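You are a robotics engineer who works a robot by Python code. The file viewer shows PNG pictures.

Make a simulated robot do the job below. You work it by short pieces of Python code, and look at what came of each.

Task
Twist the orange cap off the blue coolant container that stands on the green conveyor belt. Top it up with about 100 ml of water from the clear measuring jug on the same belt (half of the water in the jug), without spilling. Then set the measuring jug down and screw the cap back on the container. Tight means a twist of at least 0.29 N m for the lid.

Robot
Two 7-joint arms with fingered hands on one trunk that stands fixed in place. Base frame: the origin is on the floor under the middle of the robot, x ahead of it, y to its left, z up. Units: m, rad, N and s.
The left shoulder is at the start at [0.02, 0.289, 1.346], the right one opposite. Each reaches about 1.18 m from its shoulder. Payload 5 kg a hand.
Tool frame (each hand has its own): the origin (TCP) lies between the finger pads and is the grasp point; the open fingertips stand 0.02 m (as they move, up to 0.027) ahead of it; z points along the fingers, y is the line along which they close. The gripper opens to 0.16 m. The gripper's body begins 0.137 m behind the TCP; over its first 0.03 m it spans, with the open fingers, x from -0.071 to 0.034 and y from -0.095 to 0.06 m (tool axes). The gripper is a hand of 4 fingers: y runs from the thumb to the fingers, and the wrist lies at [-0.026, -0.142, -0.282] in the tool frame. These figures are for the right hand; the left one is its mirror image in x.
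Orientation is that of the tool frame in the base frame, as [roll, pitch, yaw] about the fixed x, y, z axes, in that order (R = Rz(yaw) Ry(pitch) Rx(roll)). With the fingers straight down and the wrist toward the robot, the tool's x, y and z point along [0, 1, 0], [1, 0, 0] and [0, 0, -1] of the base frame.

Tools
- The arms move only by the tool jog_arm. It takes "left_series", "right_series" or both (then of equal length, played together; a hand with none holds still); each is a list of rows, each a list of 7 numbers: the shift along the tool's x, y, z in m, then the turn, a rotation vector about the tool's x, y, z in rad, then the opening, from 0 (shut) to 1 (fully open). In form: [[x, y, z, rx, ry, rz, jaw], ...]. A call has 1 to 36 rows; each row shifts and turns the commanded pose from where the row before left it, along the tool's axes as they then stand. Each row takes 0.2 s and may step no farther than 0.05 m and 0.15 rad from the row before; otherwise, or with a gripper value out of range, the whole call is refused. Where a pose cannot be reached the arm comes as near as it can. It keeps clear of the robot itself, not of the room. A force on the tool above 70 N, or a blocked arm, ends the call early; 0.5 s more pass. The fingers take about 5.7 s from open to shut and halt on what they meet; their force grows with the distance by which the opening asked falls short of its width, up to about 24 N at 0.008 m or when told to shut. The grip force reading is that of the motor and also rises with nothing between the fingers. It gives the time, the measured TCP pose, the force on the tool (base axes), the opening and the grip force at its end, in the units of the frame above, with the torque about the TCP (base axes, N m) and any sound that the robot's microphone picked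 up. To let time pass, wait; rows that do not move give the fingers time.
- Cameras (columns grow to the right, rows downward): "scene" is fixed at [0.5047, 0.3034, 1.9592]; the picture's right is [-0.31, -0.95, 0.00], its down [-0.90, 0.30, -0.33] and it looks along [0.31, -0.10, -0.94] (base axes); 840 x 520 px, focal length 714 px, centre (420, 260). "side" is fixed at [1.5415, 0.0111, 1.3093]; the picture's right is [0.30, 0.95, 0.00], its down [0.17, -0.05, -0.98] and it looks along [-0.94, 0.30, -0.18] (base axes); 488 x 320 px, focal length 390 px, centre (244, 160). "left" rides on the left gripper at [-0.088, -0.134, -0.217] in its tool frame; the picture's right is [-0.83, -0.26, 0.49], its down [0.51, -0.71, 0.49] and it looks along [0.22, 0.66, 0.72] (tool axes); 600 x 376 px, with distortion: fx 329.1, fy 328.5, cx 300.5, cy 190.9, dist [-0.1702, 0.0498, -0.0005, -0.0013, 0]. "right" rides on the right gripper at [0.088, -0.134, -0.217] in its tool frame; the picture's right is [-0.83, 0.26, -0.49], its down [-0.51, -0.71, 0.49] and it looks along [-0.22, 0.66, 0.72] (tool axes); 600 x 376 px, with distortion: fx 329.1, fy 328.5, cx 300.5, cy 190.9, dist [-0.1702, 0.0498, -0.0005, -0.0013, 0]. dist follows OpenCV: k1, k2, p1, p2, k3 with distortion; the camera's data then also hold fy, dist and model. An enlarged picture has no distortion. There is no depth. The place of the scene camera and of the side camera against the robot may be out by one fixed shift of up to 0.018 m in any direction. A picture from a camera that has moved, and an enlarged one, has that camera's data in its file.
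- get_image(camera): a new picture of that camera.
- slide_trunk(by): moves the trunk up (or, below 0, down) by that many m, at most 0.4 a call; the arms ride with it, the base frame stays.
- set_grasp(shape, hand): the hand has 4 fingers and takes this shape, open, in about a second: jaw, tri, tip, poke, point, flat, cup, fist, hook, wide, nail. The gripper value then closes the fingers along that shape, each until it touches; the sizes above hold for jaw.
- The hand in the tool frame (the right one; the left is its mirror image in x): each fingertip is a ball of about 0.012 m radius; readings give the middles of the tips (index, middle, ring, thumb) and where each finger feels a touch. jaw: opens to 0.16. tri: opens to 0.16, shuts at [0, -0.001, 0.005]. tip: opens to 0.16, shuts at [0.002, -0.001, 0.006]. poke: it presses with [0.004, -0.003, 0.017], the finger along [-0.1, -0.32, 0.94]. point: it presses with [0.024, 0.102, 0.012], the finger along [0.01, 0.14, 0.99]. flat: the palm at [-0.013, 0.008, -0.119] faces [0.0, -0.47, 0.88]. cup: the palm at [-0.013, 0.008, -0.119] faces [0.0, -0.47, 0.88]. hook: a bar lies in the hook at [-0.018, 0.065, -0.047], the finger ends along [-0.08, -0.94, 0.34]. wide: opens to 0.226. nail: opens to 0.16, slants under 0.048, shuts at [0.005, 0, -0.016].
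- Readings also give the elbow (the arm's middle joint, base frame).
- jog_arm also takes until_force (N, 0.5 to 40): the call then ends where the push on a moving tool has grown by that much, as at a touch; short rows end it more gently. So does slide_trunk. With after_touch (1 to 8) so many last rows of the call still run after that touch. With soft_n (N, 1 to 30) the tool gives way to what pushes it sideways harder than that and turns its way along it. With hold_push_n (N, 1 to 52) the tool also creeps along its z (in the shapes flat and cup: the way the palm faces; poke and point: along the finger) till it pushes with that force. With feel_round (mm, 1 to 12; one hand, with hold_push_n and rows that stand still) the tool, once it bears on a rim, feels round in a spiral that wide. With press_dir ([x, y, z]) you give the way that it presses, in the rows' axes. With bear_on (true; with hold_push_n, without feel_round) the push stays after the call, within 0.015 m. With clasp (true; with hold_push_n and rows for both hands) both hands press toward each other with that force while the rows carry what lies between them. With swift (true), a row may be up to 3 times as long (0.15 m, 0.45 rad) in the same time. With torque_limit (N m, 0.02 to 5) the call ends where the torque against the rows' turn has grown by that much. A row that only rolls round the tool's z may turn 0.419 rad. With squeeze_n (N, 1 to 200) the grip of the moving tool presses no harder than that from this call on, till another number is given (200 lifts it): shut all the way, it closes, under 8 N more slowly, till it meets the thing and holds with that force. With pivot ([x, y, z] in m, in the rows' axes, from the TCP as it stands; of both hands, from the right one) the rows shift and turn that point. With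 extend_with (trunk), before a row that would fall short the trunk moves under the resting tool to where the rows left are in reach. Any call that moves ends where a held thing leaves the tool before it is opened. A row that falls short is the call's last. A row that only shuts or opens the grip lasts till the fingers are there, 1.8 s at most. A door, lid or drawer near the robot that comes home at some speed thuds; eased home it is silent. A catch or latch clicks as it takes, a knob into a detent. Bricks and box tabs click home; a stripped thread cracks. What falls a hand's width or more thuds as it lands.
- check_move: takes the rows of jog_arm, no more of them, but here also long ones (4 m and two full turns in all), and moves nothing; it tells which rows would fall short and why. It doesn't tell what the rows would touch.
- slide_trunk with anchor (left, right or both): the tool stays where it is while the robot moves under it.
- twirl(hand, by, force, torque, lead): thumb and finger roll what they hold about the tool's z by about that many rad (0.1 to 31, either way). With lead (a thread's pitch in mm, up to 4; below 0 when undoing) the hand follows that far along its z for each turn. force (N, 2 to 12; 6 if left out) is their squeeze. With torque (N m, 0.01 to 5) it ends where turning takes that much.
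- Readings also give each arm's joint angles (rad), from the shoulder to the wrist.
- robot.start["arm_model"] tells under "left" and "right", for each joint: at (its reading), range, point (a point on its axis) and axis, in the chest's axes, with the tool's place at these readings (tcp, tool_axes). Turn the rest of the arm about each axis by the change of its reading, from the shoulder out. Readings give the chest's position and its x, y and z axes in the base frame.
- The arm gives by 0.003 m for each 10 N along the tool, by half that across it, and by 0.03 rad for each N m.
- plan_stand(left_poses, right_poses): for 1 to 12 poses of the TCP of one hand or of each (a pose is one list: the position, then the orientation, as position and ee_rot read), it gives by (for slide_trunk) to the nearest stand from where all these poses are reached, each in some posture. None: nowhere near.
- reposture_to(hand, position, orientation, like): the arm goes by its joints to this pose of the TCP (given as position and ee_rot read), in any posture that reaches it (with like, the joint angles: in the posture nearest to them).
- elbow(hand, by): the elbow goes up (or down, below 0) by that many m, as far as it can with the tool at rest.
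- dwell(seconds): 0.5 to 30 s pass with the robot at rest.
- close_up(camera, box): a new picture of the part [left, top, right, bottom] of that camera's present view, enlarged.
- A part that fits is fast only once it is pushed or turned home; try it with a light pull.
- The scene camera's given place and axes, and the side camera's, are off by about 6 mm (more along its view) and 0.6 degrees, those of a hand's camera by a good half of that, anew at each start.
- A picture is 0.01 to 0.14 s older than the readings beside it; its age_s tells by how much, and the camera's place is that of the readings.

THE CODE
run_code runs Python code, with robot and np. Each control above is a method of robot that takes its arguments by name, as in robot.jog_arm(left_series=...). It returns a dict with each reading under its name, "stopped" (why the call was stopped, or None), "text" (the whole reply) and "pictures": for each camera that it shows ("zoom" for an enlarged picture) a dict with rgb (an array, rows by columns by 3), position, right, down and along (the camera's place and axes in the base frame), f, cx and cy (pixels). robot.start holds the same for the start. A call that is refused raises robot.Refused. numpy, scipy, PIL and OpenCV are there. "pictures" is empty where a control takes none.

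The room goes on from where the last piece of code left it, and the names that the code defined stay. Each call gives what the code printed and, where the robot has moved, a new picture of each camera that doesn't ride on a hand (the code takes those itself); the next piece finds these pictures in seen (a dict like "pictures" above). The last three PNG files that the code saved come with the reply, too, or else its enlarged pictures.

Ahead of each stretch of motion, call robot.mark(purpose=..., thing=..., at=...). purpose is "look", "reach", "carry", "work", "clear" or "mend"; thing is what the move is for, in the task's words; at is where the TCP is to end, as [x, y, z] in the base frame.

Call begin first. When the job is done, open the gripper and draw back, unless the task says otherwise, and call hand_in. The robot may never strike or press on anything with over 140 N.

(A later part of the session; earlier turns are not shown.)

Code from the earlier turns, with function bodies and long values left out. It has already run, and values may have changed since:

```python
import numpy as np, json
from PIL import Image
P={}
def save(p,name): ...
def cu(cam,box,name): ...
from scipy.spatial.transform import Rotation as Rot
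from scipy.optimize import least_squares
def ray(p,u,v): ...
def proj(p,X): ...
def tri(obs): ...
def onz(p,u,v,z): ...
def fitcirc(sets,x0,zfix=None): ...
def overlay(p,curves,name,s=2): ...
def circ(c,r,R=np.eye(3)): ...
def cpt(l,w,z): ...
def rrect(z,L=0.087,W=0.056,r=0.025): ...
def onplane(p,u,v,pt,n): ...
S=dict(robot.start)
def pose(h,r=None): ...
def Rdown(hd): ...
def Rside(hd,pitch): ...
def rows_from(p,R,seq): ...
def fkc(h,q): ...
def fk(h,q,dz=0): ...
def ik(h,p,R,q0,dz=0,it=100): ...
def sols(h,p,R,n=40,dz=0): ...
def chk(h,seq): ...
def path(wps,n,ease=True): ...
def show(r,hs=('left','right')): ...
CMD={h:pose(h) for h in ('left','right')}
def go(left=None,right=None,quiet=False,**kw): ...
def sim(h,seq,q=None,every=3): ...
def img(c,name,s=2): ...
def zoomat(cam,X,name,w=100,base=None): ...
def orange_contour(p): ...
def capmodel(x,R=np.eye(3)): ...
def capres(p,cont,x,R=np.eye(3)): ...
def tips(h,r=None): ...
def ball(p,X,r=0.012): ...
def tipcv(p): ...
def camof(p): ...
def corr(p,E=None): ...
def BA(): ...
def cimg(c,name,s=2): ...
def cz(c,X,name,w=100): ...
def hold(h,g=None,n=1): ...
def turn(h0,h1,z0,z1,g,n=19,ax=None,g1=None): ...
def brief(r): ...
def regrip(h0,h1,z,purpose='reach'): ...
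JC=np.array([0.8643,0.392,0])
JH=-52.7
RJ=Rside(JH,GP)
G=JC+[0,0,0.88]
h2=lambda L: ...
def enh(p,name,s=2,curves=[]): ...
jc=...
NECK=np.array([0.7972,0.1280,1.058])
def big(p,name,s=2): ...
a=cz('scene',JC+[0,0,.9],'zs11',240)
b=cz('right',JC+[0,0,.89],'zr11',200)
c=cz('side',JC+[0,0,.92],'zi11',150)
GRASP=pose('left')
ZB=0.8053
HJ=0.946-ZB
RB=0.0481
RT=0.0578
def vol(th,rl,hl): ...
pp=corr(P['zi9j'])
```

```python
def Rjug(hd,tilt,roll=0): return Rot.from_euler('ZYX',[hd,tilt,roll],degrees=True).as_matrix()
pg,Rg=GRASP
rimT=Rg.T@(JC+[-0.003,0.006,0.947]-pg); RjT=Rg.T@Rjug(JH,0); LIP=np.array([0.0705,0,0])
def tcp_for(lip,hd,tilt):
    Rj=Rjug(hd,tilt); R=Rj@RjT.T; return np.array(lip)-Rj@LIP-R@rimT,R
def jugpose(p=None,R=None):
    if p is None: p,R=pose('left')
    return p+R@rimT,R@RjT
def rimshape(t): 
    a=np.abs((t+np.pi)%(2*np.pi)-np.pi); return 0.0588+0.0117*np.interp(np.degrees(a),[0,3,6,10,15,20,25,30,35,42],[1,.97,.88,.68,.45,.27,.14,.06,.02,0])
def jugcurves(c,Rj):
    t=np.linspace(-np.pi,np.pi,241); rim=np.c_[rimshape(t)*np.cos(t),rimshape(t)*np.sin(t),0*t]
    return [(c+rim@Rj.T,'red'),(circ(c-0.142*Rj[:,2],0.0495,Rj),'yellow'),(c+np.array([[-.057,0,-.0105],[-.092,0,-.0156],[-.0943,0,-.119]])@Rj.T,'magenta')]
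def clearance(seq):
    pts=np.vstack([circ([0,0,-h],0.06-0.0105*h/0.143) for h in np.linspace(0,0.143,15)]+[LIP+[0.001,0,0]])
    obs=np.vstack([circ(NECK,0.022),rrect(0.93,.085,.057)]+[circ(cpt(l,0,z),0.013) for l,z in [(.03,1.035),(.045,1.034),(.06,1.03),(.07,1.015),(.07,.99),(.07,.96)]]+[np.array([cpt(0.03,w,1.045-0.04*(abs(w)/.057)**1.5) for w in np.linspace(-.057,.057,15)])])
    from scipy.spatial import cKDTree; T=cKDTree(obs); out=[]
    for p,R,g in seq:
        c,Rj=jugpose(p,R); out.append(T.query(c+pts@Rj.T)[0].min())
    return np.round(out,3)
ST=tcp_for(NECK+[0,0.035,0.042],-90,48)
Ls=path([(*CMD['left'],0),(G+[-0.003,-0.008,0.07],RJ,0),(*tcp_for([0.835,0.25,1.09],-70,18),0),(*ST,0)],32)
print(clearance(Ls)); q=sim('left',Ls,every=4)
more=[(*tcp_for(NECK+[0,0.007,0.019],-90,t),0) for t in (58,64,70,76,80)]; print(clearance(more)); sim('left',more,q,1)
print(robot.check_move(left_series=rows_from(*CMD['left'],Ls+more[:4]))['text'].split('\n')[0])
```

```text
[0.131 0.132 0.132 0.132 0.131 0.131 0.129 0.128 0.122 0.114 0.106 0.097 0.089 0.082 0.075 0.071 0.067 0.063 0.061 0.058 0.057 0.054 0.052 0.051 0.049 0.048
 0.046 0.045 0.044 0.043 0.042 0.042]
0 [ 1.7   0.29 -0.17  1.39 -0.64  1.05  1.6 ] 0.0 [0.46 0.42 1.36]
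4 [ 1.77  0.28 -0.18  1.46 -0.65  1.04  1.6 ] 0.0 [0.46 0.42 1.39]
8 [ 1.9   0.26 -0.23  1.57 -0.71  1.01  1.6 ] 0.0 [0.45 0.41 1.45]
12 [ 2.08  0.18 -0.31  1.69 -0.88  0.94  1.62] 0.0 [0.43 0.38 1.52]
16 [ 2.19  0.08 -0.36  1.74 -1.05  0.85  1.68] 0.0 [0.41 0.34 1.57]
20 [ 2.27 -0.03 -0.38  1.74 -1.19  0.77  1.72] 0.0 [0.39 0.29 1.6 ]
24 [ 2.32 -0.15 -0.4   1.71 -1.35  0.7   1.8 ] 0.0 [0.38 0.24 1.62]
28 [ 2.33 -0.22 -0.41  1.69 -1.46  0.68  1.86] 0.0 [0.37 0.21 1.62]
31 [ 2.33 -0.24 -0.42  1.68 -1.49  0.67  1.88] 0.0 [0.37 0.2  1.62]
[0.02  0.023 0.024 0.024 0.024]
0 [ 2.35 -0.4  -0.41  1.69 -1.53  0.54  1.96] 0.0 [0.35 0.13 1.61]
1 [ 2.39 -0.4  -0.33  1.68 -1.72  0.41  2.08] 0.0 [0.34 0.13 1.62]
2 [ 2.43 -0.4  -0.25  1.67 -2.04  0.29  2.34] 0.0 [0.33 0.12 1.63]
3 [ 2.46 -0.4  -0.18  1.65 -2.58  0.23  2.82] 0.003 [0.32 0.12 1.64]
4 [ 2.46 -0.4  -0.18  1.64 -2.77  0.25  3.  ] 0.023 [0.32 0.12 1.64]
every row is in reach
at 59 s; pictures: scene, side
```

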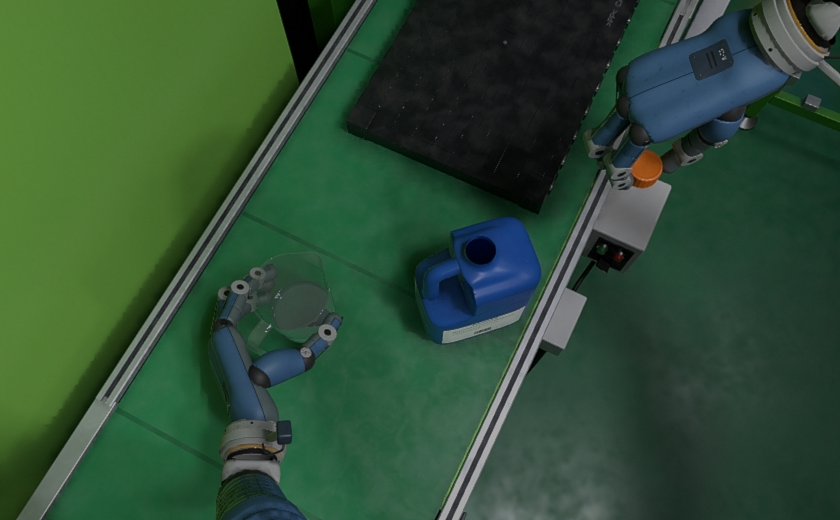

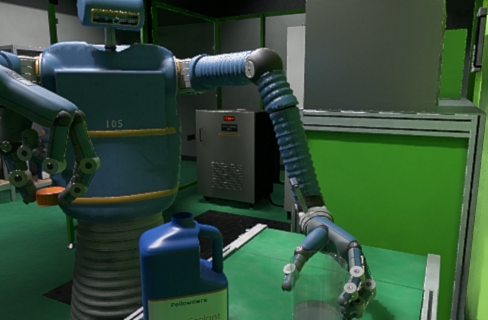

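```python
def carry(hd,n=32):
    f=np.array([np.cos(np.radians(hd)),np.sin(np.radians(hd)),0])
    ST=tcp_for(NECK-0.035*f+[0,0,0.042],hd,48)
    return path([(*CMD['left'],0),(G+[-0.003,-0.008,0.07],RJ,0),(*tcp_for([0.835,0.25,1.09],(JH+hd)/2,18),0),(*ST,0)],n),[(*tcp_for(NECK-0.007*f+[0,0,0.019],hd,t),0) for t in (54,58,62,66,70,74,78)]
def run(seq,q):
    out=[]
    for p,R,g in seq:
        q,e,elb=ik('left',p,R,q); out.append((q,e,elb))
    return out
q0=np.array(S['left_joint angles'])
for hd in (-55,-65,-75,-100,-110,-120):
    a,b=carry(hd); o=run(a+b,q0); print(hd)
    for i in (31,33,35,37,38): print('   ',o[i][0].round(2),round(o[i][1],3),o[i][2].round(2))
for qq in ([1.7,0.6,0.24,1.43,-0.83,0.82,1.26],[1.62,0.77,0.52,1.43,-0.9,0.67,1.08]):
  for hd in (-60,-75,-90):
    a,b=carry(hd); o=run(a+b,np.array(qq)); print(hd,qq,o[0][2].round(3),'min q6',min(abs(x[0][5]) for x in o))
    for i in (31,33,35,38): print('   ',o[i][0].round(2),round(o[i][1],3),o[i][2].round(2))
```

```text
-55
    [ 2.57 -0.34 -0.12  2.02 -0.59  0.12  1.53] 0.0 [0.29 0.15 1.68]
    [ 2.54 -0.36 -0.03  1.86 -0.62 -0.17  1.51] 0.0 [0.3  0.13 1.66]
    [ 2.53 -0.35  0.03  1.75 -0.63 -0.4   1.44] 0.0 [0.3  0.14 1.66]
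    [ 2.49 -0.36  0.07  1.63 -0.63 -0.61  1.36] 0.0 [0.31 0.13 1.65]
    [ 2.47 -0.37  0.08  1.57 -0.63 -0.71  1.32] 0.0 [0.32 0.13 1.64]
-65
    [ 2.53 -0.24 -0.15  1.96 -0.93  0.2   1.63] 0.0 [0.31 0.19 1.68]
    [ 2.51 -0.22  0.    1.84 -1.   -0.12  1.63] 0.0 [0.31 0.19 1.67]
    [ 2.51 -0.18  0.11  1.76 -1.   -0.37  1.53] 0.0 [0.32 0.21 1.67]
    [ 2.48 -0.19  0.18  1.66 -0.96 -0.58  1.42] 0.0 [0.32 0.2  1.67]
    [ 2.47 -0.21  0.2   1.61 -0.95 -0.67  1.37] 0.0 [0.33 0.19 1.66]
-75
    [ 2.47 -0.22 -0.25  1.87 -1.28  0.37  1.82] 0.0 [0.33 0.2  1.66]
    [ 2.47 -0.33 -0.18  1.8  -1.7   0.2   2.26] 0.0 [0.32 0.15 1.65]
    [ 2.48 -0.4  -0.18  1.74 -2.46  0.2   3.  ] 0.003 [0.31 0.12 1.65]
    [ 2.45 -0.4  -0.31  1.7  -2.46  0.33  3.  ] 0.077 [0.32 0.13 1.64]
    [ 2.43 -0.4  -0.36  1.68 -2.48  0.37  3.  ] 0.11 [0.33 0.13 1.63]
-100
    [ 2.24 -0.22 -0.49  1.52 -1.58  0.83  1.87] 0.0 [0.39 0.21 1.59]
    [ 2.28 -0.38 -0.48  1.59 -1.55  0.69  1.86] 0.0 [0.37 0.14 1.59]
    [ 2.35 -0.4  -0.39  1.61 -1.68  0.53  1.91] 0.0 [0.35 0.13 1.61]
    [ 2.41 -0.4  -0.27  1.62 -1.95  0.35  2.08] 0.0 [0.33 0.13 1.63]
    [ 2.43 -0.4  -0.21  1.62 -2.19  0.27  2.28] 0.0 [0.32 0.12 1.63]
-110
    [ 2.15 -0.18 -0.52  1.33 -1.67  0.96  1.87] 0.0 [0.42 0.23 1.56]
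    [ 2.22 -0.33 -0.51  1.46 -1.61  0.81  1.79] 0.0 [0.39 0.16 1.57]
    [ 2.27 -0.4  -0.48  1.52 -1.63  0.7   1.77] 0.0 [0.37 0.13 1.59]
    [ 2.36 -0.4  -0.35  1.56 -1.77  0.49  1.79] 0.0 [0.35 0.13 1.61]
    [ 2.39 -0.4  -0.29  1.58 -1.86  0.39  1.83] 0.0 [0.34 0.13 1.62]
-120
    [ 2.06 -0.13 -0.55  1.11 -1.75  1.09  1.88] 0.0 [0.44 0.25 1.52]
    [ 2.15 -0.28 -0.53  1.32 -1.68  0.92  1.74] 0.0 [0.41 0.19 1.55]
    [ 2.21 -0.37 -0.53  1.4  -1.65  0.83  1.67] 0.0 [0.39 0.15 1.57]
    [ 2.3  -0.4  -0.43  1.49 -1.69  0.65  1.62] 0.0 [0.36 0.13 1.59]
    [ 2.34 -0.4  -0.36  1.52 -1.73  0.55  1.59] 0.0 [0.35 0.13 1.61]
-60 [1.7, 0.6, 0.24, 1.43, -0.83, 0.82, 1.26] [0.404 0.538 1.347] min q6 0.010472731572958579
    [ 2.56 -0.2  -0.07  1.99 -0.19  0.12  0.95] 0.0 [0.3  0.21 1.69]
    [ 2.52 -0.37 -0.08  1.85 -0.16 -0.1   0.97] 0.0 [0.3  0.13 1.66]
    [ 2.52 -0.4  -0.05  1.76 -0.36 -0.3   1.12] 0.001 [0.3  0.12 1.66]
    [ 2.48 -0.4   0.02  1.59 -0.56 -0.61  1.19] 0.0 [0.31 0.12 1.64]
-75 [1.7, 0.6, 0.24, 1.43, -0.83, 0.82, 1.26] [0.404 0.538 1.347] min q6 0.02121305982321672
    [ 2.5   0.07  0.    1.87 -0.71  0.08  1.02] 0.0 [0.32 0.32 1.68]
    [ 2.48 -0.13  0.    1.8  -0.66 -0.05  1.06] 0.0 [0.33 0.24 1.67]
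    [ 2.5  -0.21  0.01  1.74 -0.66 -0.2   1.05] 0.0 [0.32 0.2  1.67]
    [ 2.49 -0.32  0.03  1.64 -0.67 -0.42  1.02] 0.0 [0.32 0.15 1.66]
-90 [1.7, 0.6, 0.24, 1.43, -0.83, 0.82, 1.26] [0.404 0.538 1.348] min q6 0.1327269891870516
    [ 2.41  0.09 -0.07  1.68 -1.89  0.3   1.97] 0.0 [0.35 0.34 1.65]
    [ 2.42 -0.12 -0.1   1.69 -1.89  0.23  2.07] 0.0 [0.35 0.24 1.65]
    [ 2.43 -0.32 -0.21  1.68 -1.95  0.28  2.23] 0.0 [0.33 0.16 1.64]
    [ 2.46 -0.4  -0.16  1.64 -2.78  0.23  3.  ] 0.005 [0.32 0.12 1.64]
-60 [1.62, 0.77, 0.52, 1.43, -0.9, 0.67, 1.08] [0.365 0.589 1.318] min q6 0.010478499428555346
    [ 2.56 -0.16 -0.04  1.99  0.11  0.12  0.62] 0.0 [0.3  0.22 1.69]
    [ 2.52 -0.4  -0.1   1.85  0.17 -0.1   0.66] 0.0 [0.3  0.12 1.66]
    [ 2.52 -0.4  -0.05  1.76 -0.35 -0.3   1.12] 0.001 [0.3  0.12 1.65]
    [ 2.48 -0.4   0.02  1.59 -0.56 -0.61  1.19] 0.0 [0.31 0.12 1.64]
-75 [1.62, 0.77, 0.52, 1.43, -0.9, 0.67, 1.08] [0.365 0.589 1.318] min q6 0.017641096547869703
    [ 2.5   0.1   0.02  1.87 -0.39  0.06  0.68] 0.0 [0.32 0.34 1.68]
    [ 2.48 -0.14 -0.01  1.8  -0.32 -0.04  0.74] 0.0 [0.33 0.23 1.67]
    [ 2.5  -0.26 -0.04  1.74 -0.31 -0.17  0.75] 0.0 [0.32 0.18 1.66]
    [ 2.49 -0.4  -0.05  1.64 -0.4  -0.37  0.82] 0.0 [0.31 0.12 1.65]
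-90 [1.62, 0.77, 0.52, 1.43, -0.9, 0.67, 1.08] [0.365 0.589 1.318] min q6 0.014385848062265089
    [ 2.36  0.48  0.34  1.68 -1.02 -0.21  0.78] 0.0 [0.34 0.49 1.6 ]
    [ 2.41  0.19  0.2   1.69 -1.02 -0.16  0.94] 0.0 [0.35 0.37 1.64]
    [ 2.44  0.06  0.17  1.68 -1.02 -0.23  0.98] 0.0 [0.34 0.31 1.66]
    [ 2.46 -0.11  0.15  1.64 -1.02 -0.36  1.  ] 0.0 [0.33 0.24 1.66]
at 59 s; pictures: none, as the robot has not moved
```

```python
PH=-63; fp=np.array([np.cos(np.radians(PH)),np.sin(np.radians(PH)),0])
Ls,more=carry(PH); print(clearance(Ls+more))
for x in run(Ls+more,q0)[31:]: print(x[0].round(2),round(x[1],3))
t=robot.check_move(left_series=rows_from(*CMD['left'],Ls[3:]+more))['text'].split('\n')[0]; print(t)
assert t.startswith('every')
robot.mark(purpose='carry',thing='clear measuring jug',at=Ls[-1][0].tolist())
r=go(Ls)
def weigh(s=3):
    r=robot.dwell(seconds=s); S.update(r); print('mean force',r['left_mean force'],'torque',r['left_wrist_torque'],r['left_position'],r['left_ee_rot'],[ (k,r[k]) for k in r if 'sound' in k]); return -r['left_mean force'][2]
W0=weigh(3)
def look(tag,ws=(230,260,400)):
    c,Rj=jugpose(); cvs=jugcurves(c,Rj)+[(circ(NECK,0.021),'white')]; m=c-0.04*Rj[:,2]
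    overlay(cz('side',m,'zi'+tag,ws[0]),cvs,'a.png',2.5); overlay(cz('right',m,'zr'+tag,ws[1]),cvs,'b.png'); overlay(cz('left',c,'zl'+tag,ws[2]),cvs,'c.png')
look('12',(180,260,400))
```

```text
[0.131 0.132 0.132 0.132 0.132 0.131 0.13  0.128 0.125 0.118 0.109 0.1   0.091 0.082 0.074 0.067 0.063 0.059 0.056 0.054 0.053 0.052 0.051 0.05  0.05  0.05
 0.05  0.048 0.046 0.045 0.044 0.043 0.019 0.02  0.022 0.023 0.024 0.024 0.024]
[ 2.54 -0.25 -0.14  1.97 -0.86  0.19  1.61] 0.0
[ 2.51 -0.28 -0.06  1.88 -0.89  0.01  1.62] 0.0
[ 2.52 -0.25 -0.01  1.85 -0.91 -0.12  1.6 ] 0.0
[ 2.52 -0.23  0.05  1.8  -0.92 -0.25  1.56] 0.0
[ 2.51 -0.22  0.09  1.76 -0.92 -0.37  1.51] 0.0
[ 2.5  -0.22  0.13  1.71 -0.91 -0.48  1.46] 0.0
[ 2.49 -0.23  0.15  1.66 -0.89 -0.58  1.41] 0.0
[ 2.47 -0.24  0.17  1.6  -0.88 -0.67  1.36] 0.0
every row is in reach
left err [-0.0005 -0.0031  0.0011] [-0.002  0.003 -0.003]
t 66.0 stopped None
  left_position [0.7365, 0.2365, 1.104]
  left_ee_rot [-3.137, 0.297, 2.039]
  left_force [0.2, -0.2, -4.4]
  left_wrist_torque [-0.06, -0.07, 0.01]
  left_finger_gap 0.1043
  left_grip_force 23.9
  left_shape jaw
  left_fingertips [[-0.0096, 0.0658, 0.0066], [0.0186, 0.0664, 0.0062], [0.048, 0.0632, 0.0003], [-0.0014, -0.0602, 0.0041]]
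  left_touch [[-0.0105, 0.057, 0.0032], [0.0183, 0.0575, 0.0072], [0.0469, 0.0532, 0.0011], [0.0005, -0.0524, 0.001]]
  left_joint angles [2.548, -0.234, -0.131, 1.981, -0.801, 0.182, 1.527]
  left_elbow [0.2945, 0.1907, 1.6874]
  left joints allow a turn about the tool's z of [4.538, -2.793]
  chest position [0.0126, 0.0006, 1.3445]
mean force [-0.02, 0.07, -3.49] torque [-0.04, -0.02, 0.02] [0.7363, 0.2369, 1.1036] [-3.14, 0.291, 2.038] []
at 69 s; pictures: scene, side, a.png, b.png, c.png
```

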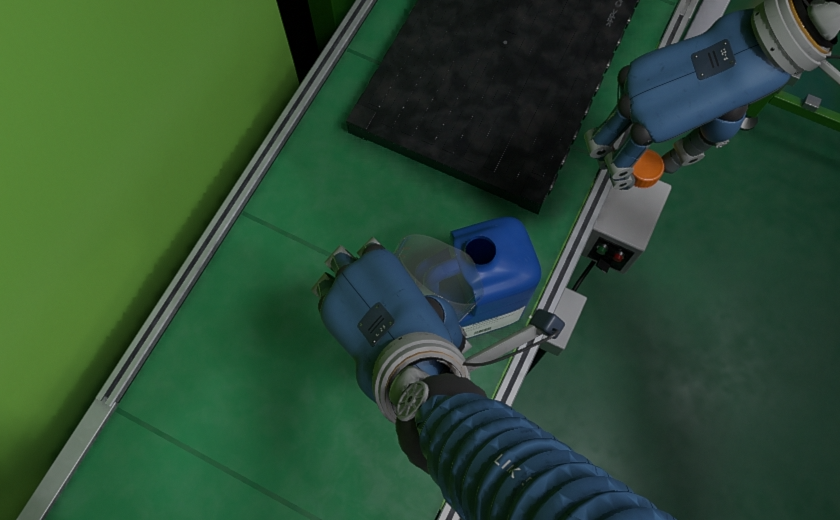

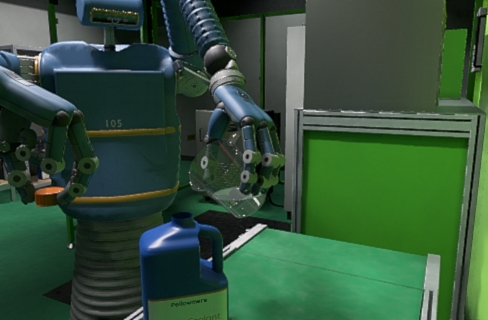

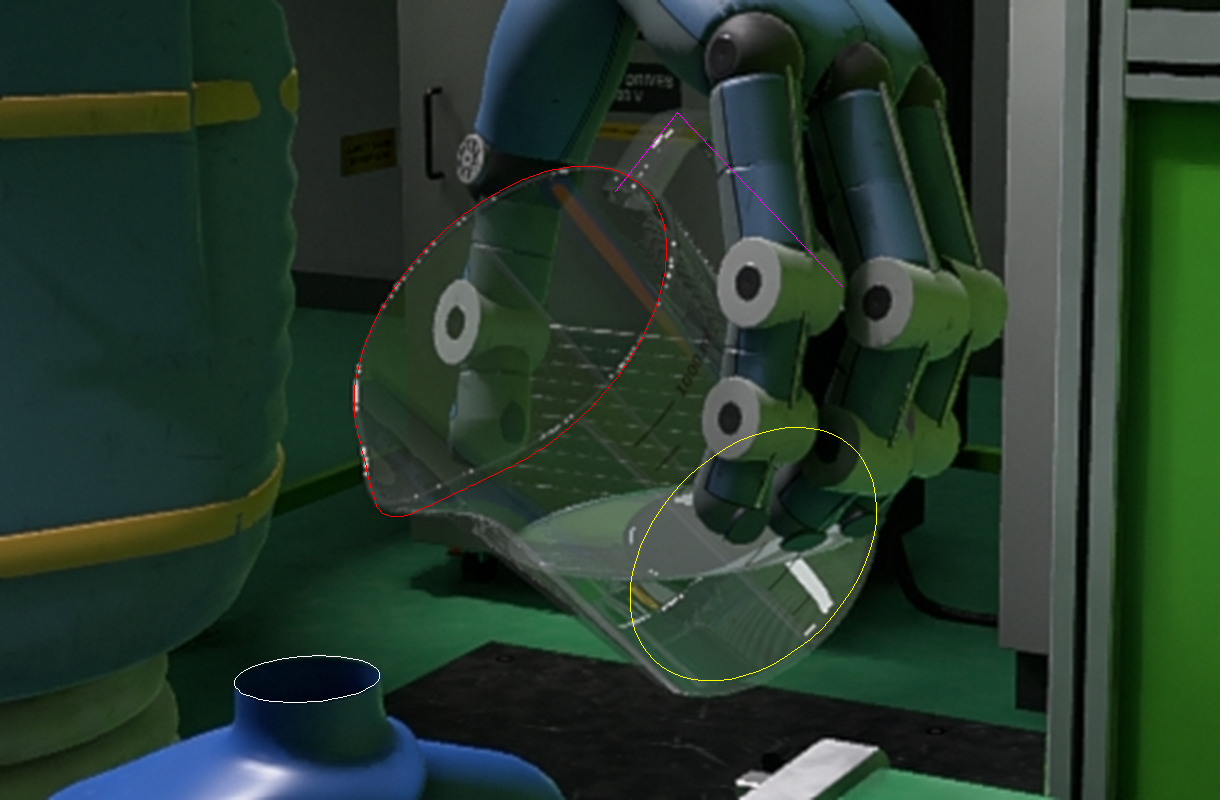

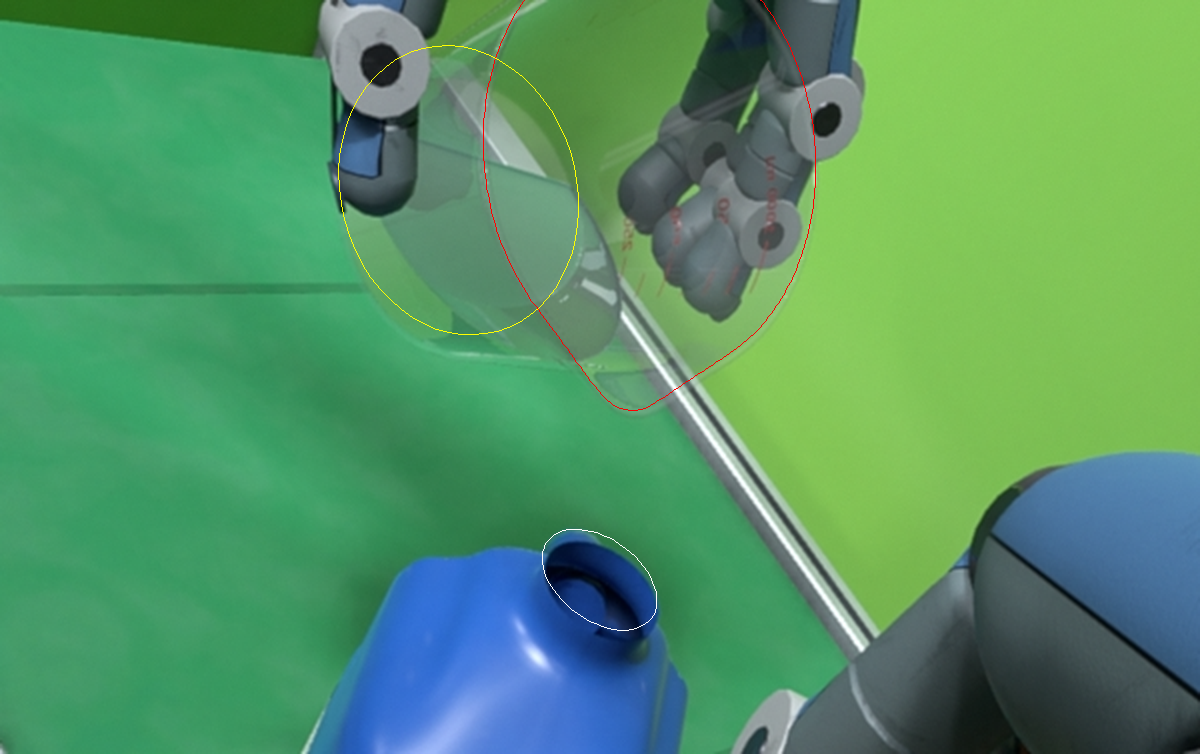

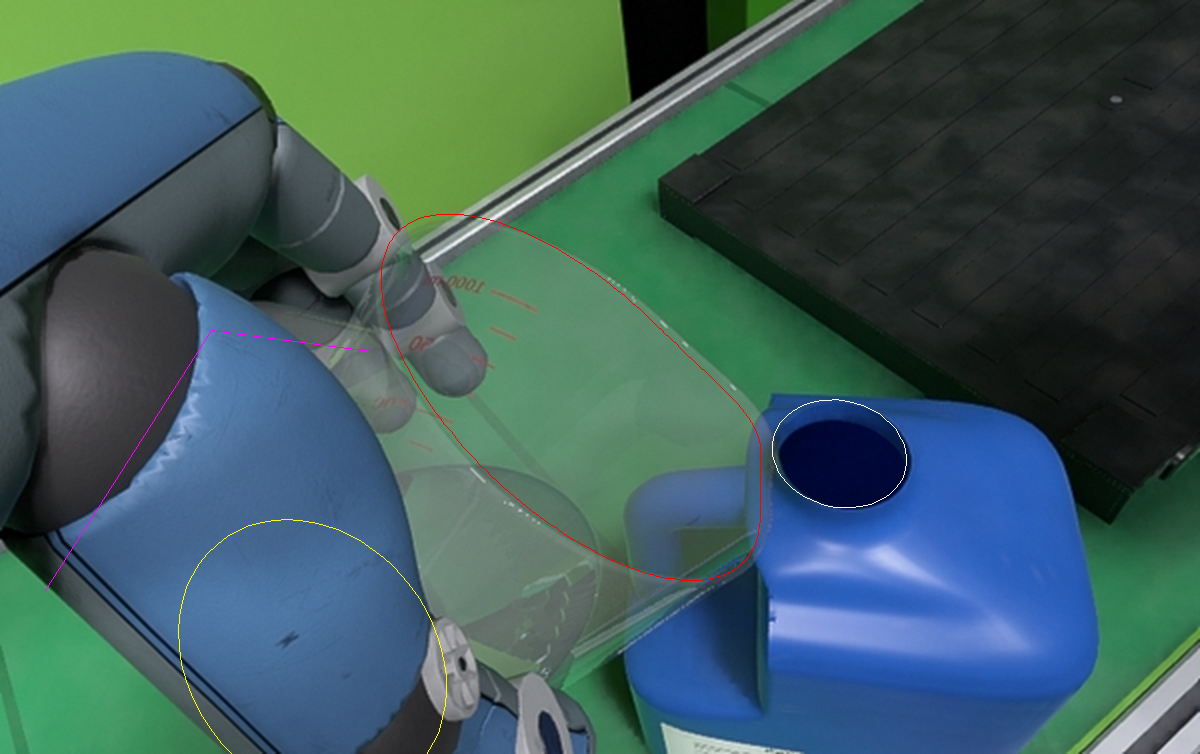

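```python
c,Rj=jugpose(); cvs=jugcurves(c,Rj)
enh(cz('scene',c,'zs12',150),'a.png',1.4,[(circ(NECK,0.021),'white')]+[(q[::6][i:i+1],'red') for q in [cvs[0][0]] for i in range(40)])
enh(cz('side',c-0.06*Rj[:,2],'zi12b',140),'b.png',2.5,[(q[::6][i:i+1],'red') for q in [cvs[0][0]] for i in range(40)])
enh(cz('left',c,'zl12b',240),'c.png',2,[(q[::6][i:i+1],'red') for q in [cvs[0][0]] for i in range(40)])
```

```text
at 69 s; pictures: a.png, b.png, c.png
```

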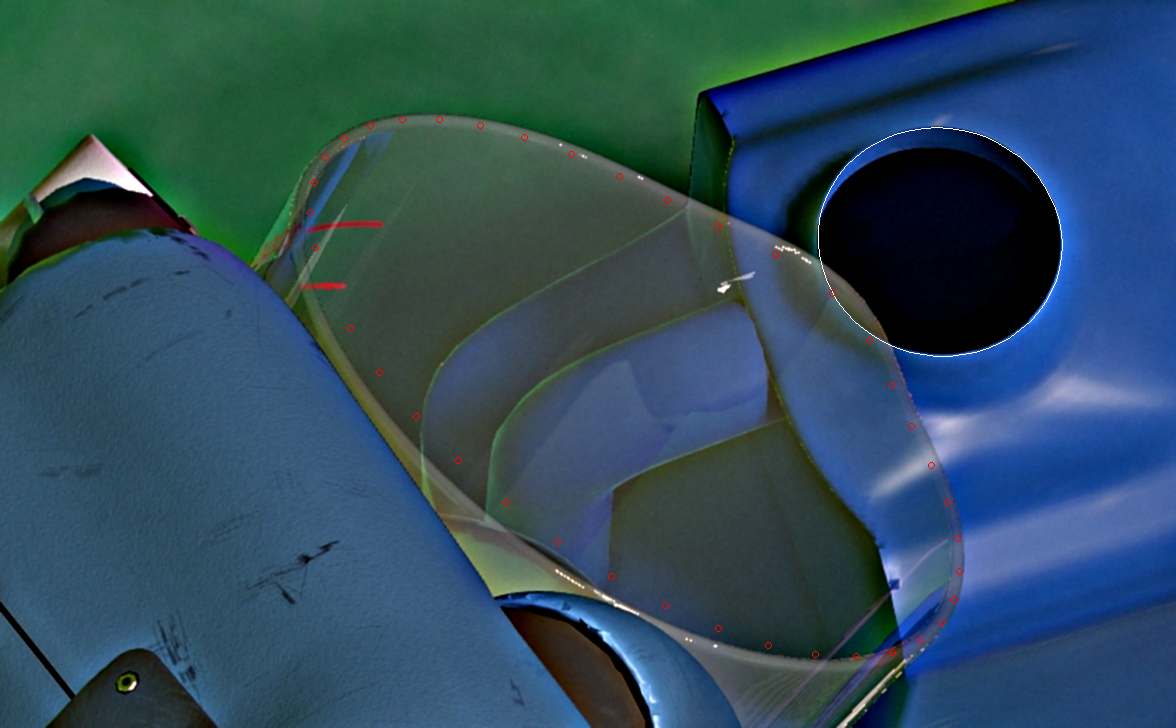

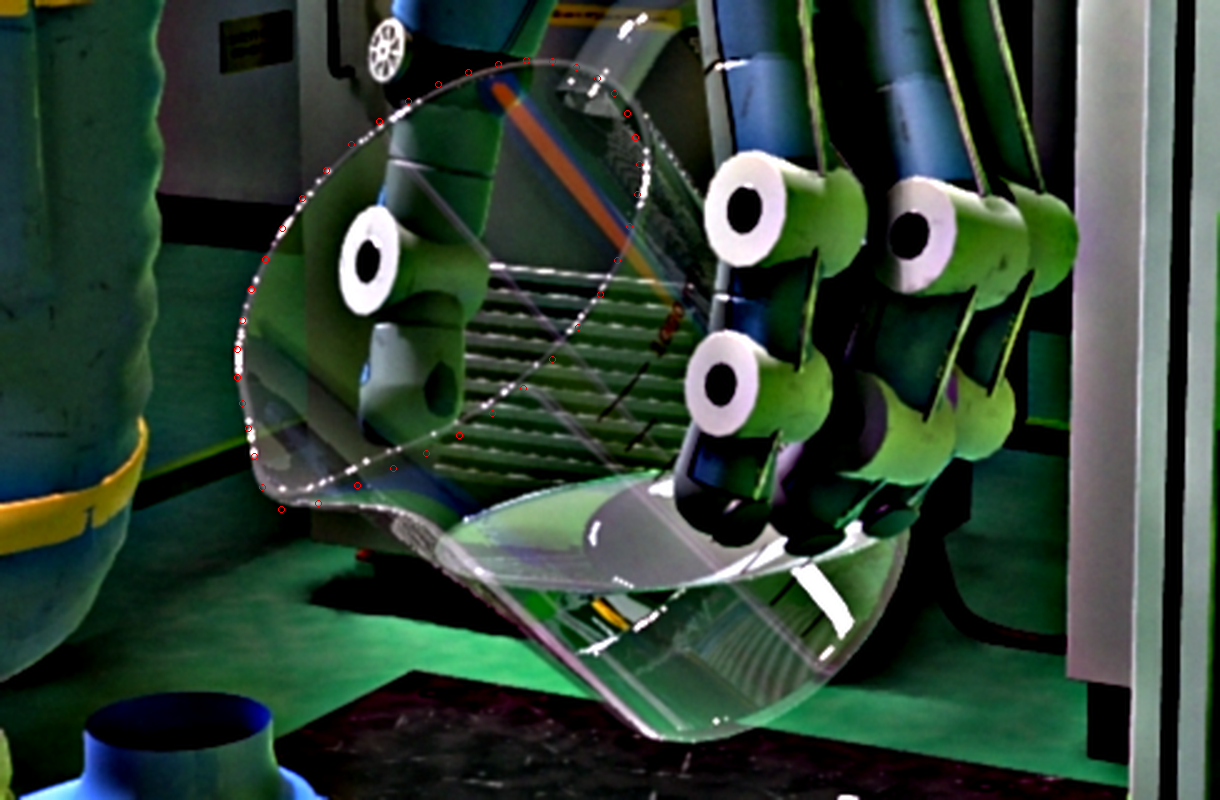

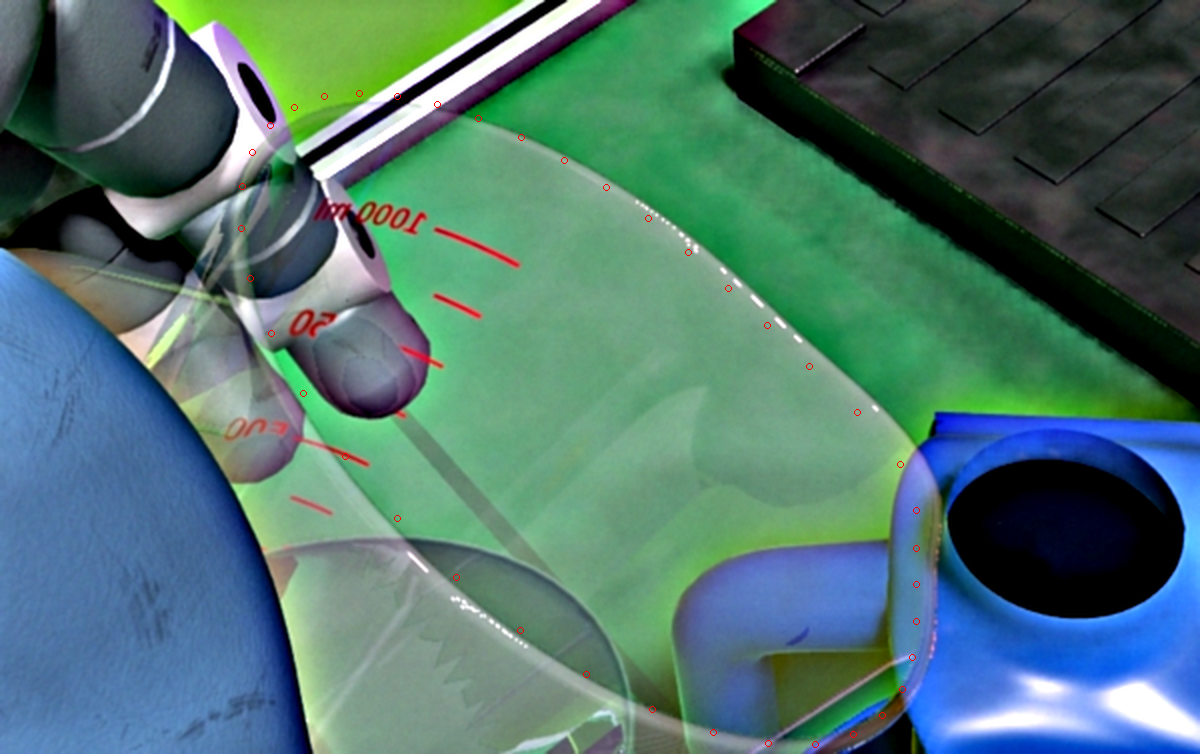

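```python
def sc_(L,s): return np.array(L,float)/s
rim12={'zs12':sc_([(305,215),(315,165),(360,128),(420,119),(500,126),(560,145),(640,178),(720,215),(795,254),(850,290),(880,335),(915,410),(950,490),(960,570),(935,635),(850,662),(770,660),(690,640),(615,603),(560,572),(470,505),(400,435),(340,355),(310,290)],1.4),
'zi12b':sc_([(239,360),(250,435),(275,488),(320,484),(390,451),(490,403),(570,335),(630,232),(646,180),(625,100),(560,63),(500,68),(400,112),(320,180),(258,278)],2.5),
'zl12b':sc_([(380,103),(480,118),(570,160),(660,218),(760,302),(876,408),(925,465),(937,520),(934,620),(905,700),(770,748),(680,724),(580,680),(490,622),(418,562),(330,460),(260,350),(232,260),(260,160)],2)}
base12={'zi12b':sc_([(665,739),(710,740),(760,726),(830,680),(880,615),(905,545)],2.5)}
def dist_curve(p,curve,pts):
    uv=proj(p,curve); a=uv[:-1];b=uv[1:];d=b-a; out=[]
    for q in pts:
        t=np.clip(((q-a)*d).sum(1)/((d*d).sum(1)+1e-12),0,1); e=q-(a+t[:,None]*d); n=np.linalg.norm(e,axis=1);i=n.argmin()
        out.append(n[i]*np.sign(d[i,0]*e[i,1]-d[i,1]*e[i,0])*((curve[i]-p['position'])@p['along'])/p['f'])
    return np.array(out)
c,Rj=jugpose()
def res(x):
    cv_=jugcurves(c+x[:3],Rj@Rot.from_rotvec(x[3:]).as_matrix())
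    return np.concatenate([dist_curve(corr(P[k]),cv_[0][0],v) for k,v in rim12.items()]+[0.5*dist_curve(corr(P[k]),cv_[1][0],v) for k,v in base12.items()])
o=least_squares(res,np.zeros(6),x_scale=[.001]*3+[.01]*3); print(o.x,o.fun.std())
c2,Rj2=c+o.x[:3],Rj@Rot.from_rotvec(o.x[3:]).as_matrix()
def desc(c,Rj):
    u=Rj[:,2]; t=np.linspace(-np.pi,np.pi,721); rim=jugcurves(c,Rj)[0][0]; cr=circ(c,RT,Rj)
    print('tilt',np.degrees(np.arccos(u[2])).round(2),'heading',np.degrees(np.arctan2(u[1],u[0])).round(1),'spout off-bottom',np.degrees(np.arctan2(Rj[2,1],-Rj[2,0])).round(1),'lip-neck',(c+Rj@LIP-NECK).round(4),'lowest',(rim[rim[:,2].argmin()]-NECK).round(4))
desc(c,Rj);desc(c2,Rj2)
rimT0,RjT0=rimT.copy(),RjT.copy()
p,R=pose('left'); rimT=R.T@(c2-p); RjT=R.T@Rj2
print('at grasp pose this would be',jugpose(*GRASP))
# water level
pp=corr(P['zi12b']);X=onplane(pp,440/2.5,542/2.5,c2,Rj2[:,1]); L=Rj2.T@(X-c2); print('water tip',L,vol(np.degrees(np.arccos(Rj2[2,2])),L[0],HJ+L[2]))
```

```text
[-0.0005  0.0006  0.0007  0.0027 -0.0514 -0.0393] 0.0007353414251910288
tilt 48.3 heading -63.2 spout off-bottom -0.1 lip-neck [-0.0169  0.0283  0.0423] lowest [-0.0169  0.0283  0.0423]
tilt 45.35 heading -63.3 spout off-bottom -2.2 lip-neck [-0.0187  0.0254  0.0455] lowest [-0.0187  0.0254  0.0455]
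at grasp pose this would be (array([0.8605, 0.3988, 0.9469]), array([[ 0.5734,  0.8186, -0.0325],
       [-0.8176,  0.5743,  0.0399],
       [ 0.0513,  0.0037,  0.9987]]))
water tip [ 0.0498  0.     -0.0511] 317.40974120437227
at 69 s; pictures: none, as the robot has not moved
```

```python
LP=NECK-0.007*fp+[0,0,0.019]
def watercurve(c,Rj,V):
    from scipy.optimize import brentq
    u=Rj[:,2]; th=max(np.degrees(np.arccos(u[2])),0.01); dn=np.array([0,0,-1.]); dn=dn-(dn@u)*u; dn/=np.linalg.norm(dn); sd=np.cross(u,dn)
    h0=brentq(lambda h:vol(th,0,h)-V,-0.5,0.3); t=np.linspace(-np.pi,np.pi,200); k=(RT-RB)/HJ; T=np.tan(np.radians(th))
    h=(h0+RB*np.cos(t)*T)/(1-k*np.cos(t)*T); m=(h>=0)&(h<=HJ); r=RB+k*h
    return (c+(h-HJ)[:,None]*u+(r*np.cos(t))[:,None]*dn+(r*np.sin(t))[:,None]*sd)[m]
def look(tag,V=200):
    c,Rj=jugpose(); desc(c,Rj); rim=jugcurves(c,Rj)[0][0][::8]; wc=watercurve(c,Rj,V)[::8]
    cvs=[(rim[i:i+1],'red') for i in range(len(rim))]+[(wc[i:i+1],'cyan') for i in range(len(wc))]+[(NECK[None],'white')]
    overlay(cz('side',NECK-0.05*fp+[0,0,0.03],'zi'+tag,130),cvs,'a.png',2.5); overlay(cz('right',NECK+[0,0,0.025],'zr'+tag,150),cvs,'b.png'); overlay(cz('left',NECK-0.03*fp+[0,0,0.02],'zl'+tag,220),cvs,'c.png')
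Ls=path([(*CMD['left'],0),(*tcp_for(LP,PH,58),0)],10); print(clearance(Ls))
robot.mark(purpose='work',thing='clear measuring jug',at=tcp_for(LP,PH,70)[0].tolist())
r=go(Ls,until_force=4,quiet=True);brief(r)
W0b=weigh(2)
look('13')
```

```text
[0.045 0.042 0.038 0.035 0.031 0.029 0.026 0.024 0.021 0.02 ]
left err [-0.0022 -0.002   0.001 ] [ 0.004 -0.004 -0.002]
t 72.2 stopped None
   left_position [0.748, 0.2123, 1.0985]
   left_force [0.5, 0.1, -3.9]
   left_wrist_torque [-0.08, -0.02, 0.01]
   left_finger_gap 0.1044
   left_grip_force 24.2
   left_fingertips [[-0.0096, 0.0658, 0.0066], [0.0186, 0.0664, 0.0062], [0.048, 0.0632, 0.0003], [-0.0014, -0.0602, 0.0041]]
   left_touch [[-0.0102, 0.0569, 0.0025], [0.0183, 0.0581, 0.0072], [0.0471, 0.0535, 0.0016], [0.0, -0.0517, 0.0014]]
   right_position [0.8187, -0.1038, 1.1275]
   right_force [0.2, 0.8, -1.0]
   right_wrist_torque [0.01, -0.02, 0.0]
   right_finger_gap 0.0356
   right_grip_force 24.0
   right_fingertips [[0.0146, 0.0296, 0.0064], [-0.0154, 0.0279, 0.0063], [-0.0452, -0.0066, -0.1031], [-0.0003, -0.0325, 0.005]]
   right_touch [[0.012, 0.0209, 0.007], [-0.0108, 0.0209, 0.0062], None, [-0.0012, -0.0228, 0.0043]]
mean force [-0.18, 0.12, -3.49] torque [-0.05, -0.04, -0.02] [0.7478, 0.2126, 1.0984] [3.105, 0.068, 2.058] []
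tilt 58.16 heading -63.3 spout off-bottom 0.3 lip-neck [-0.0057  0.0045  0.0196] lowest [-0.0057  0.0045  0.0196]
at 74 s; pictures: scene, side, a.png, b.png, c.png
```

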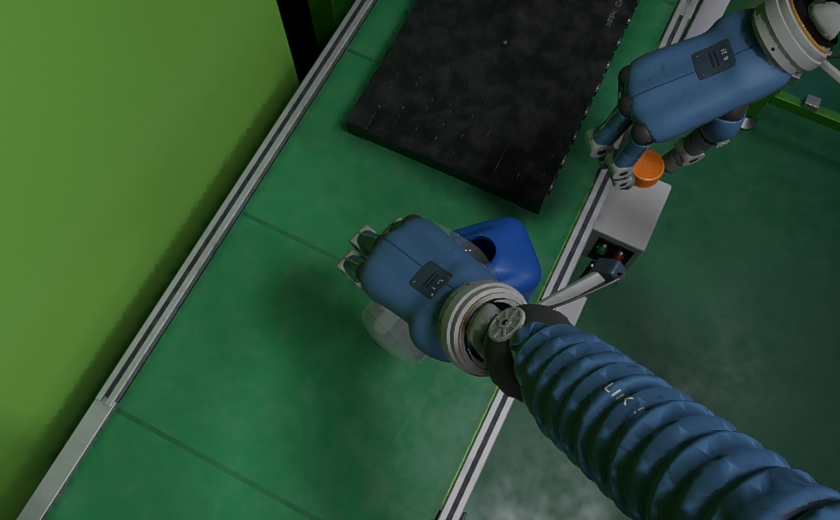

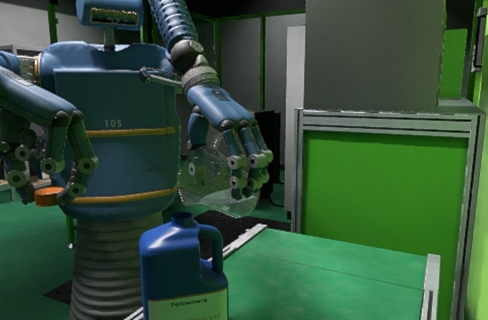

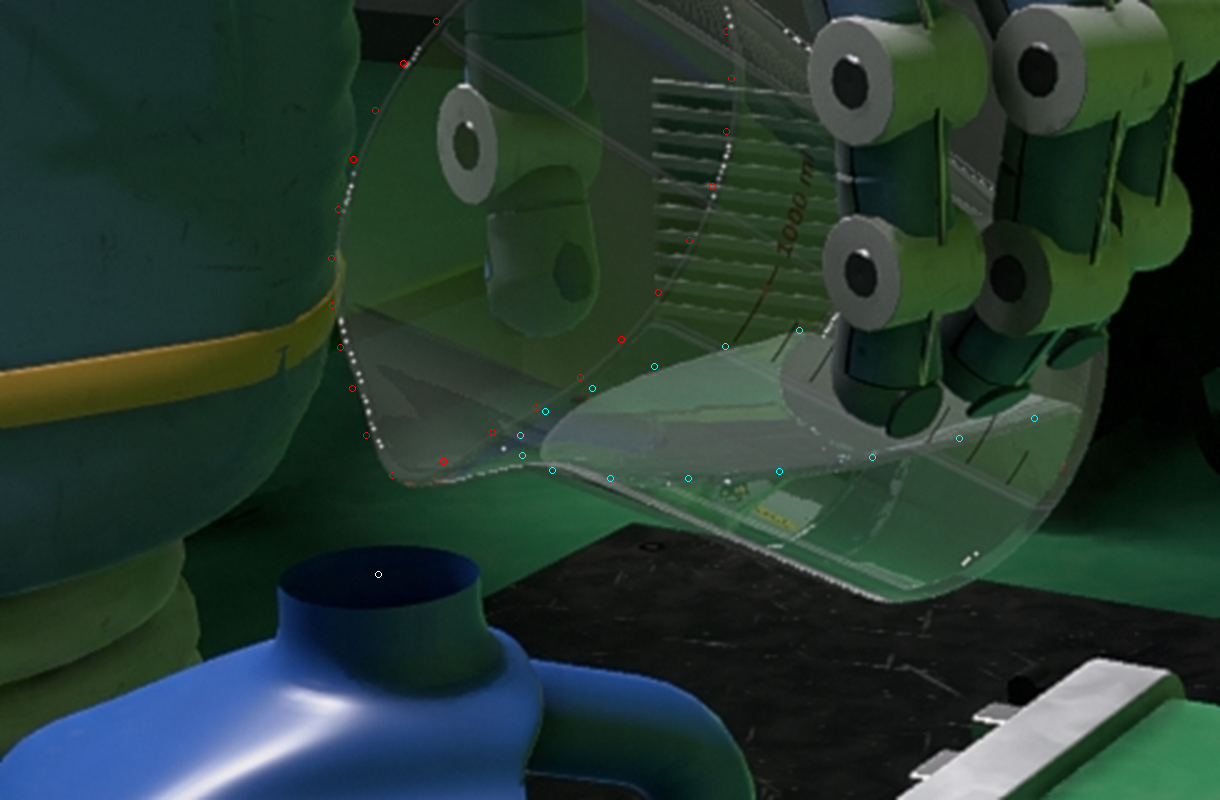

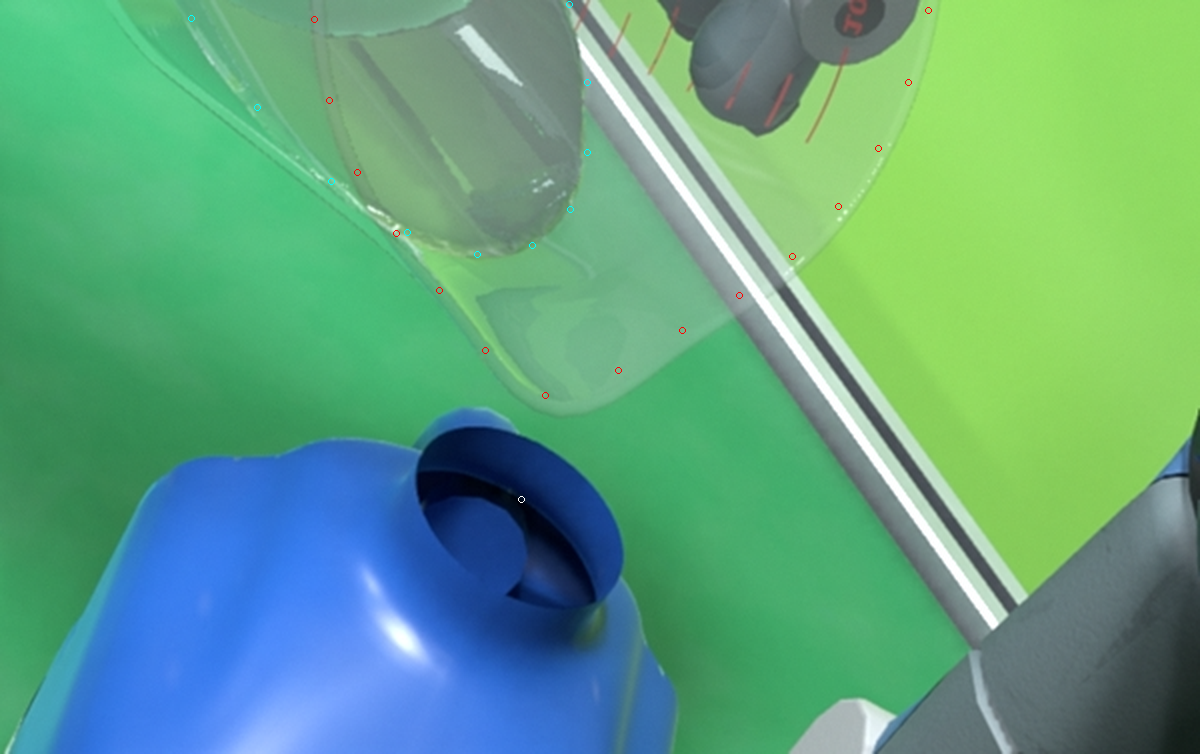

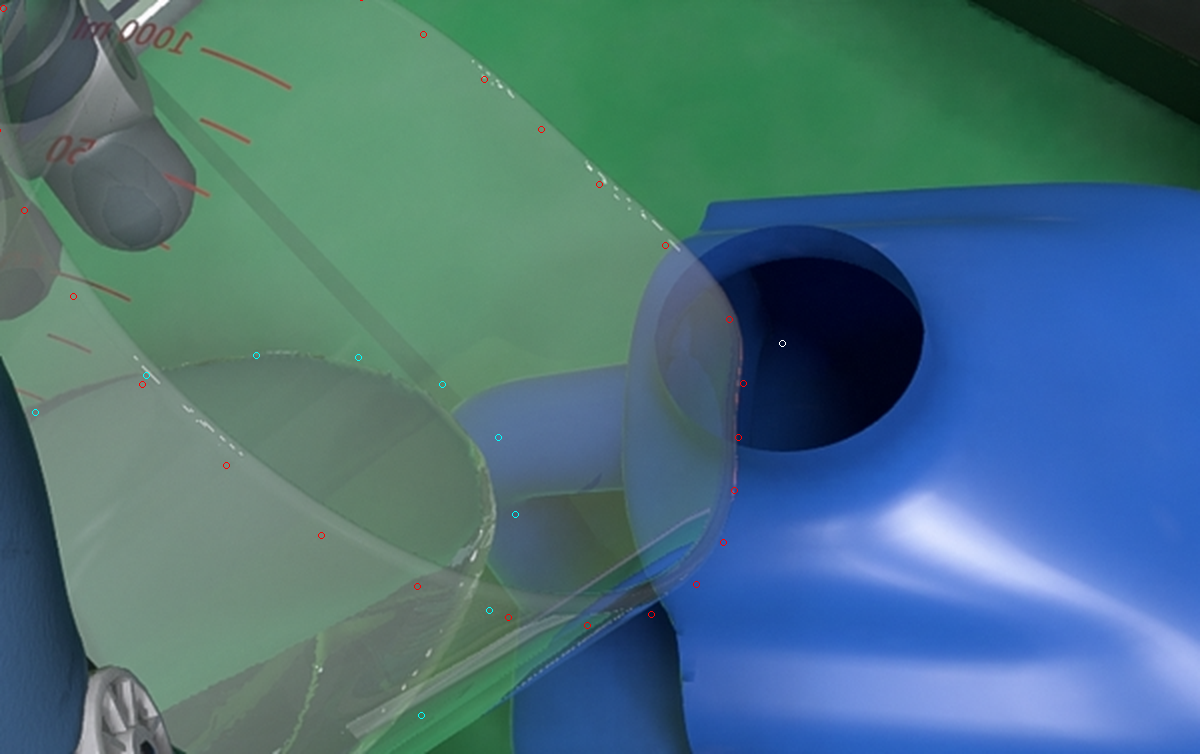

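```python
def tilt(a,b,n): return [(*tcp_for(LP,PH,t),0) for t in np.linspace(a,b,n+1)[1:]]
r=go(tilt(58,65,16),quiet=True); print([l for l in r['text'].split('\n') if 'sound' in l or 'left_force' in l])
look('14',160)
w=weigh(2); print('poured',(3.49-w)/9.81*1000)
```

```text
left err [-0.0017 -0.0002  0.0022] [ 0.004  0.    -0.002]
['left_force: [-0.4, -0.2, -2.9]']
tilt 65.2 heading -63.2 spout off-bottom 0.1 lip-neck [-0.0051  0.0061  0.0209] lowest [-0.0051  0.0061  0.0209]
mean force [0.17, -0.02, -3.6] torque [-0.08, -0.04, 0.0] [0.7499, 0.2109, 1.1105] [3.109, -0.054, 2.06] []
poured -11.213047910295604
at 82 s; pictures: scene, side, a.png, b.png, c.png
```

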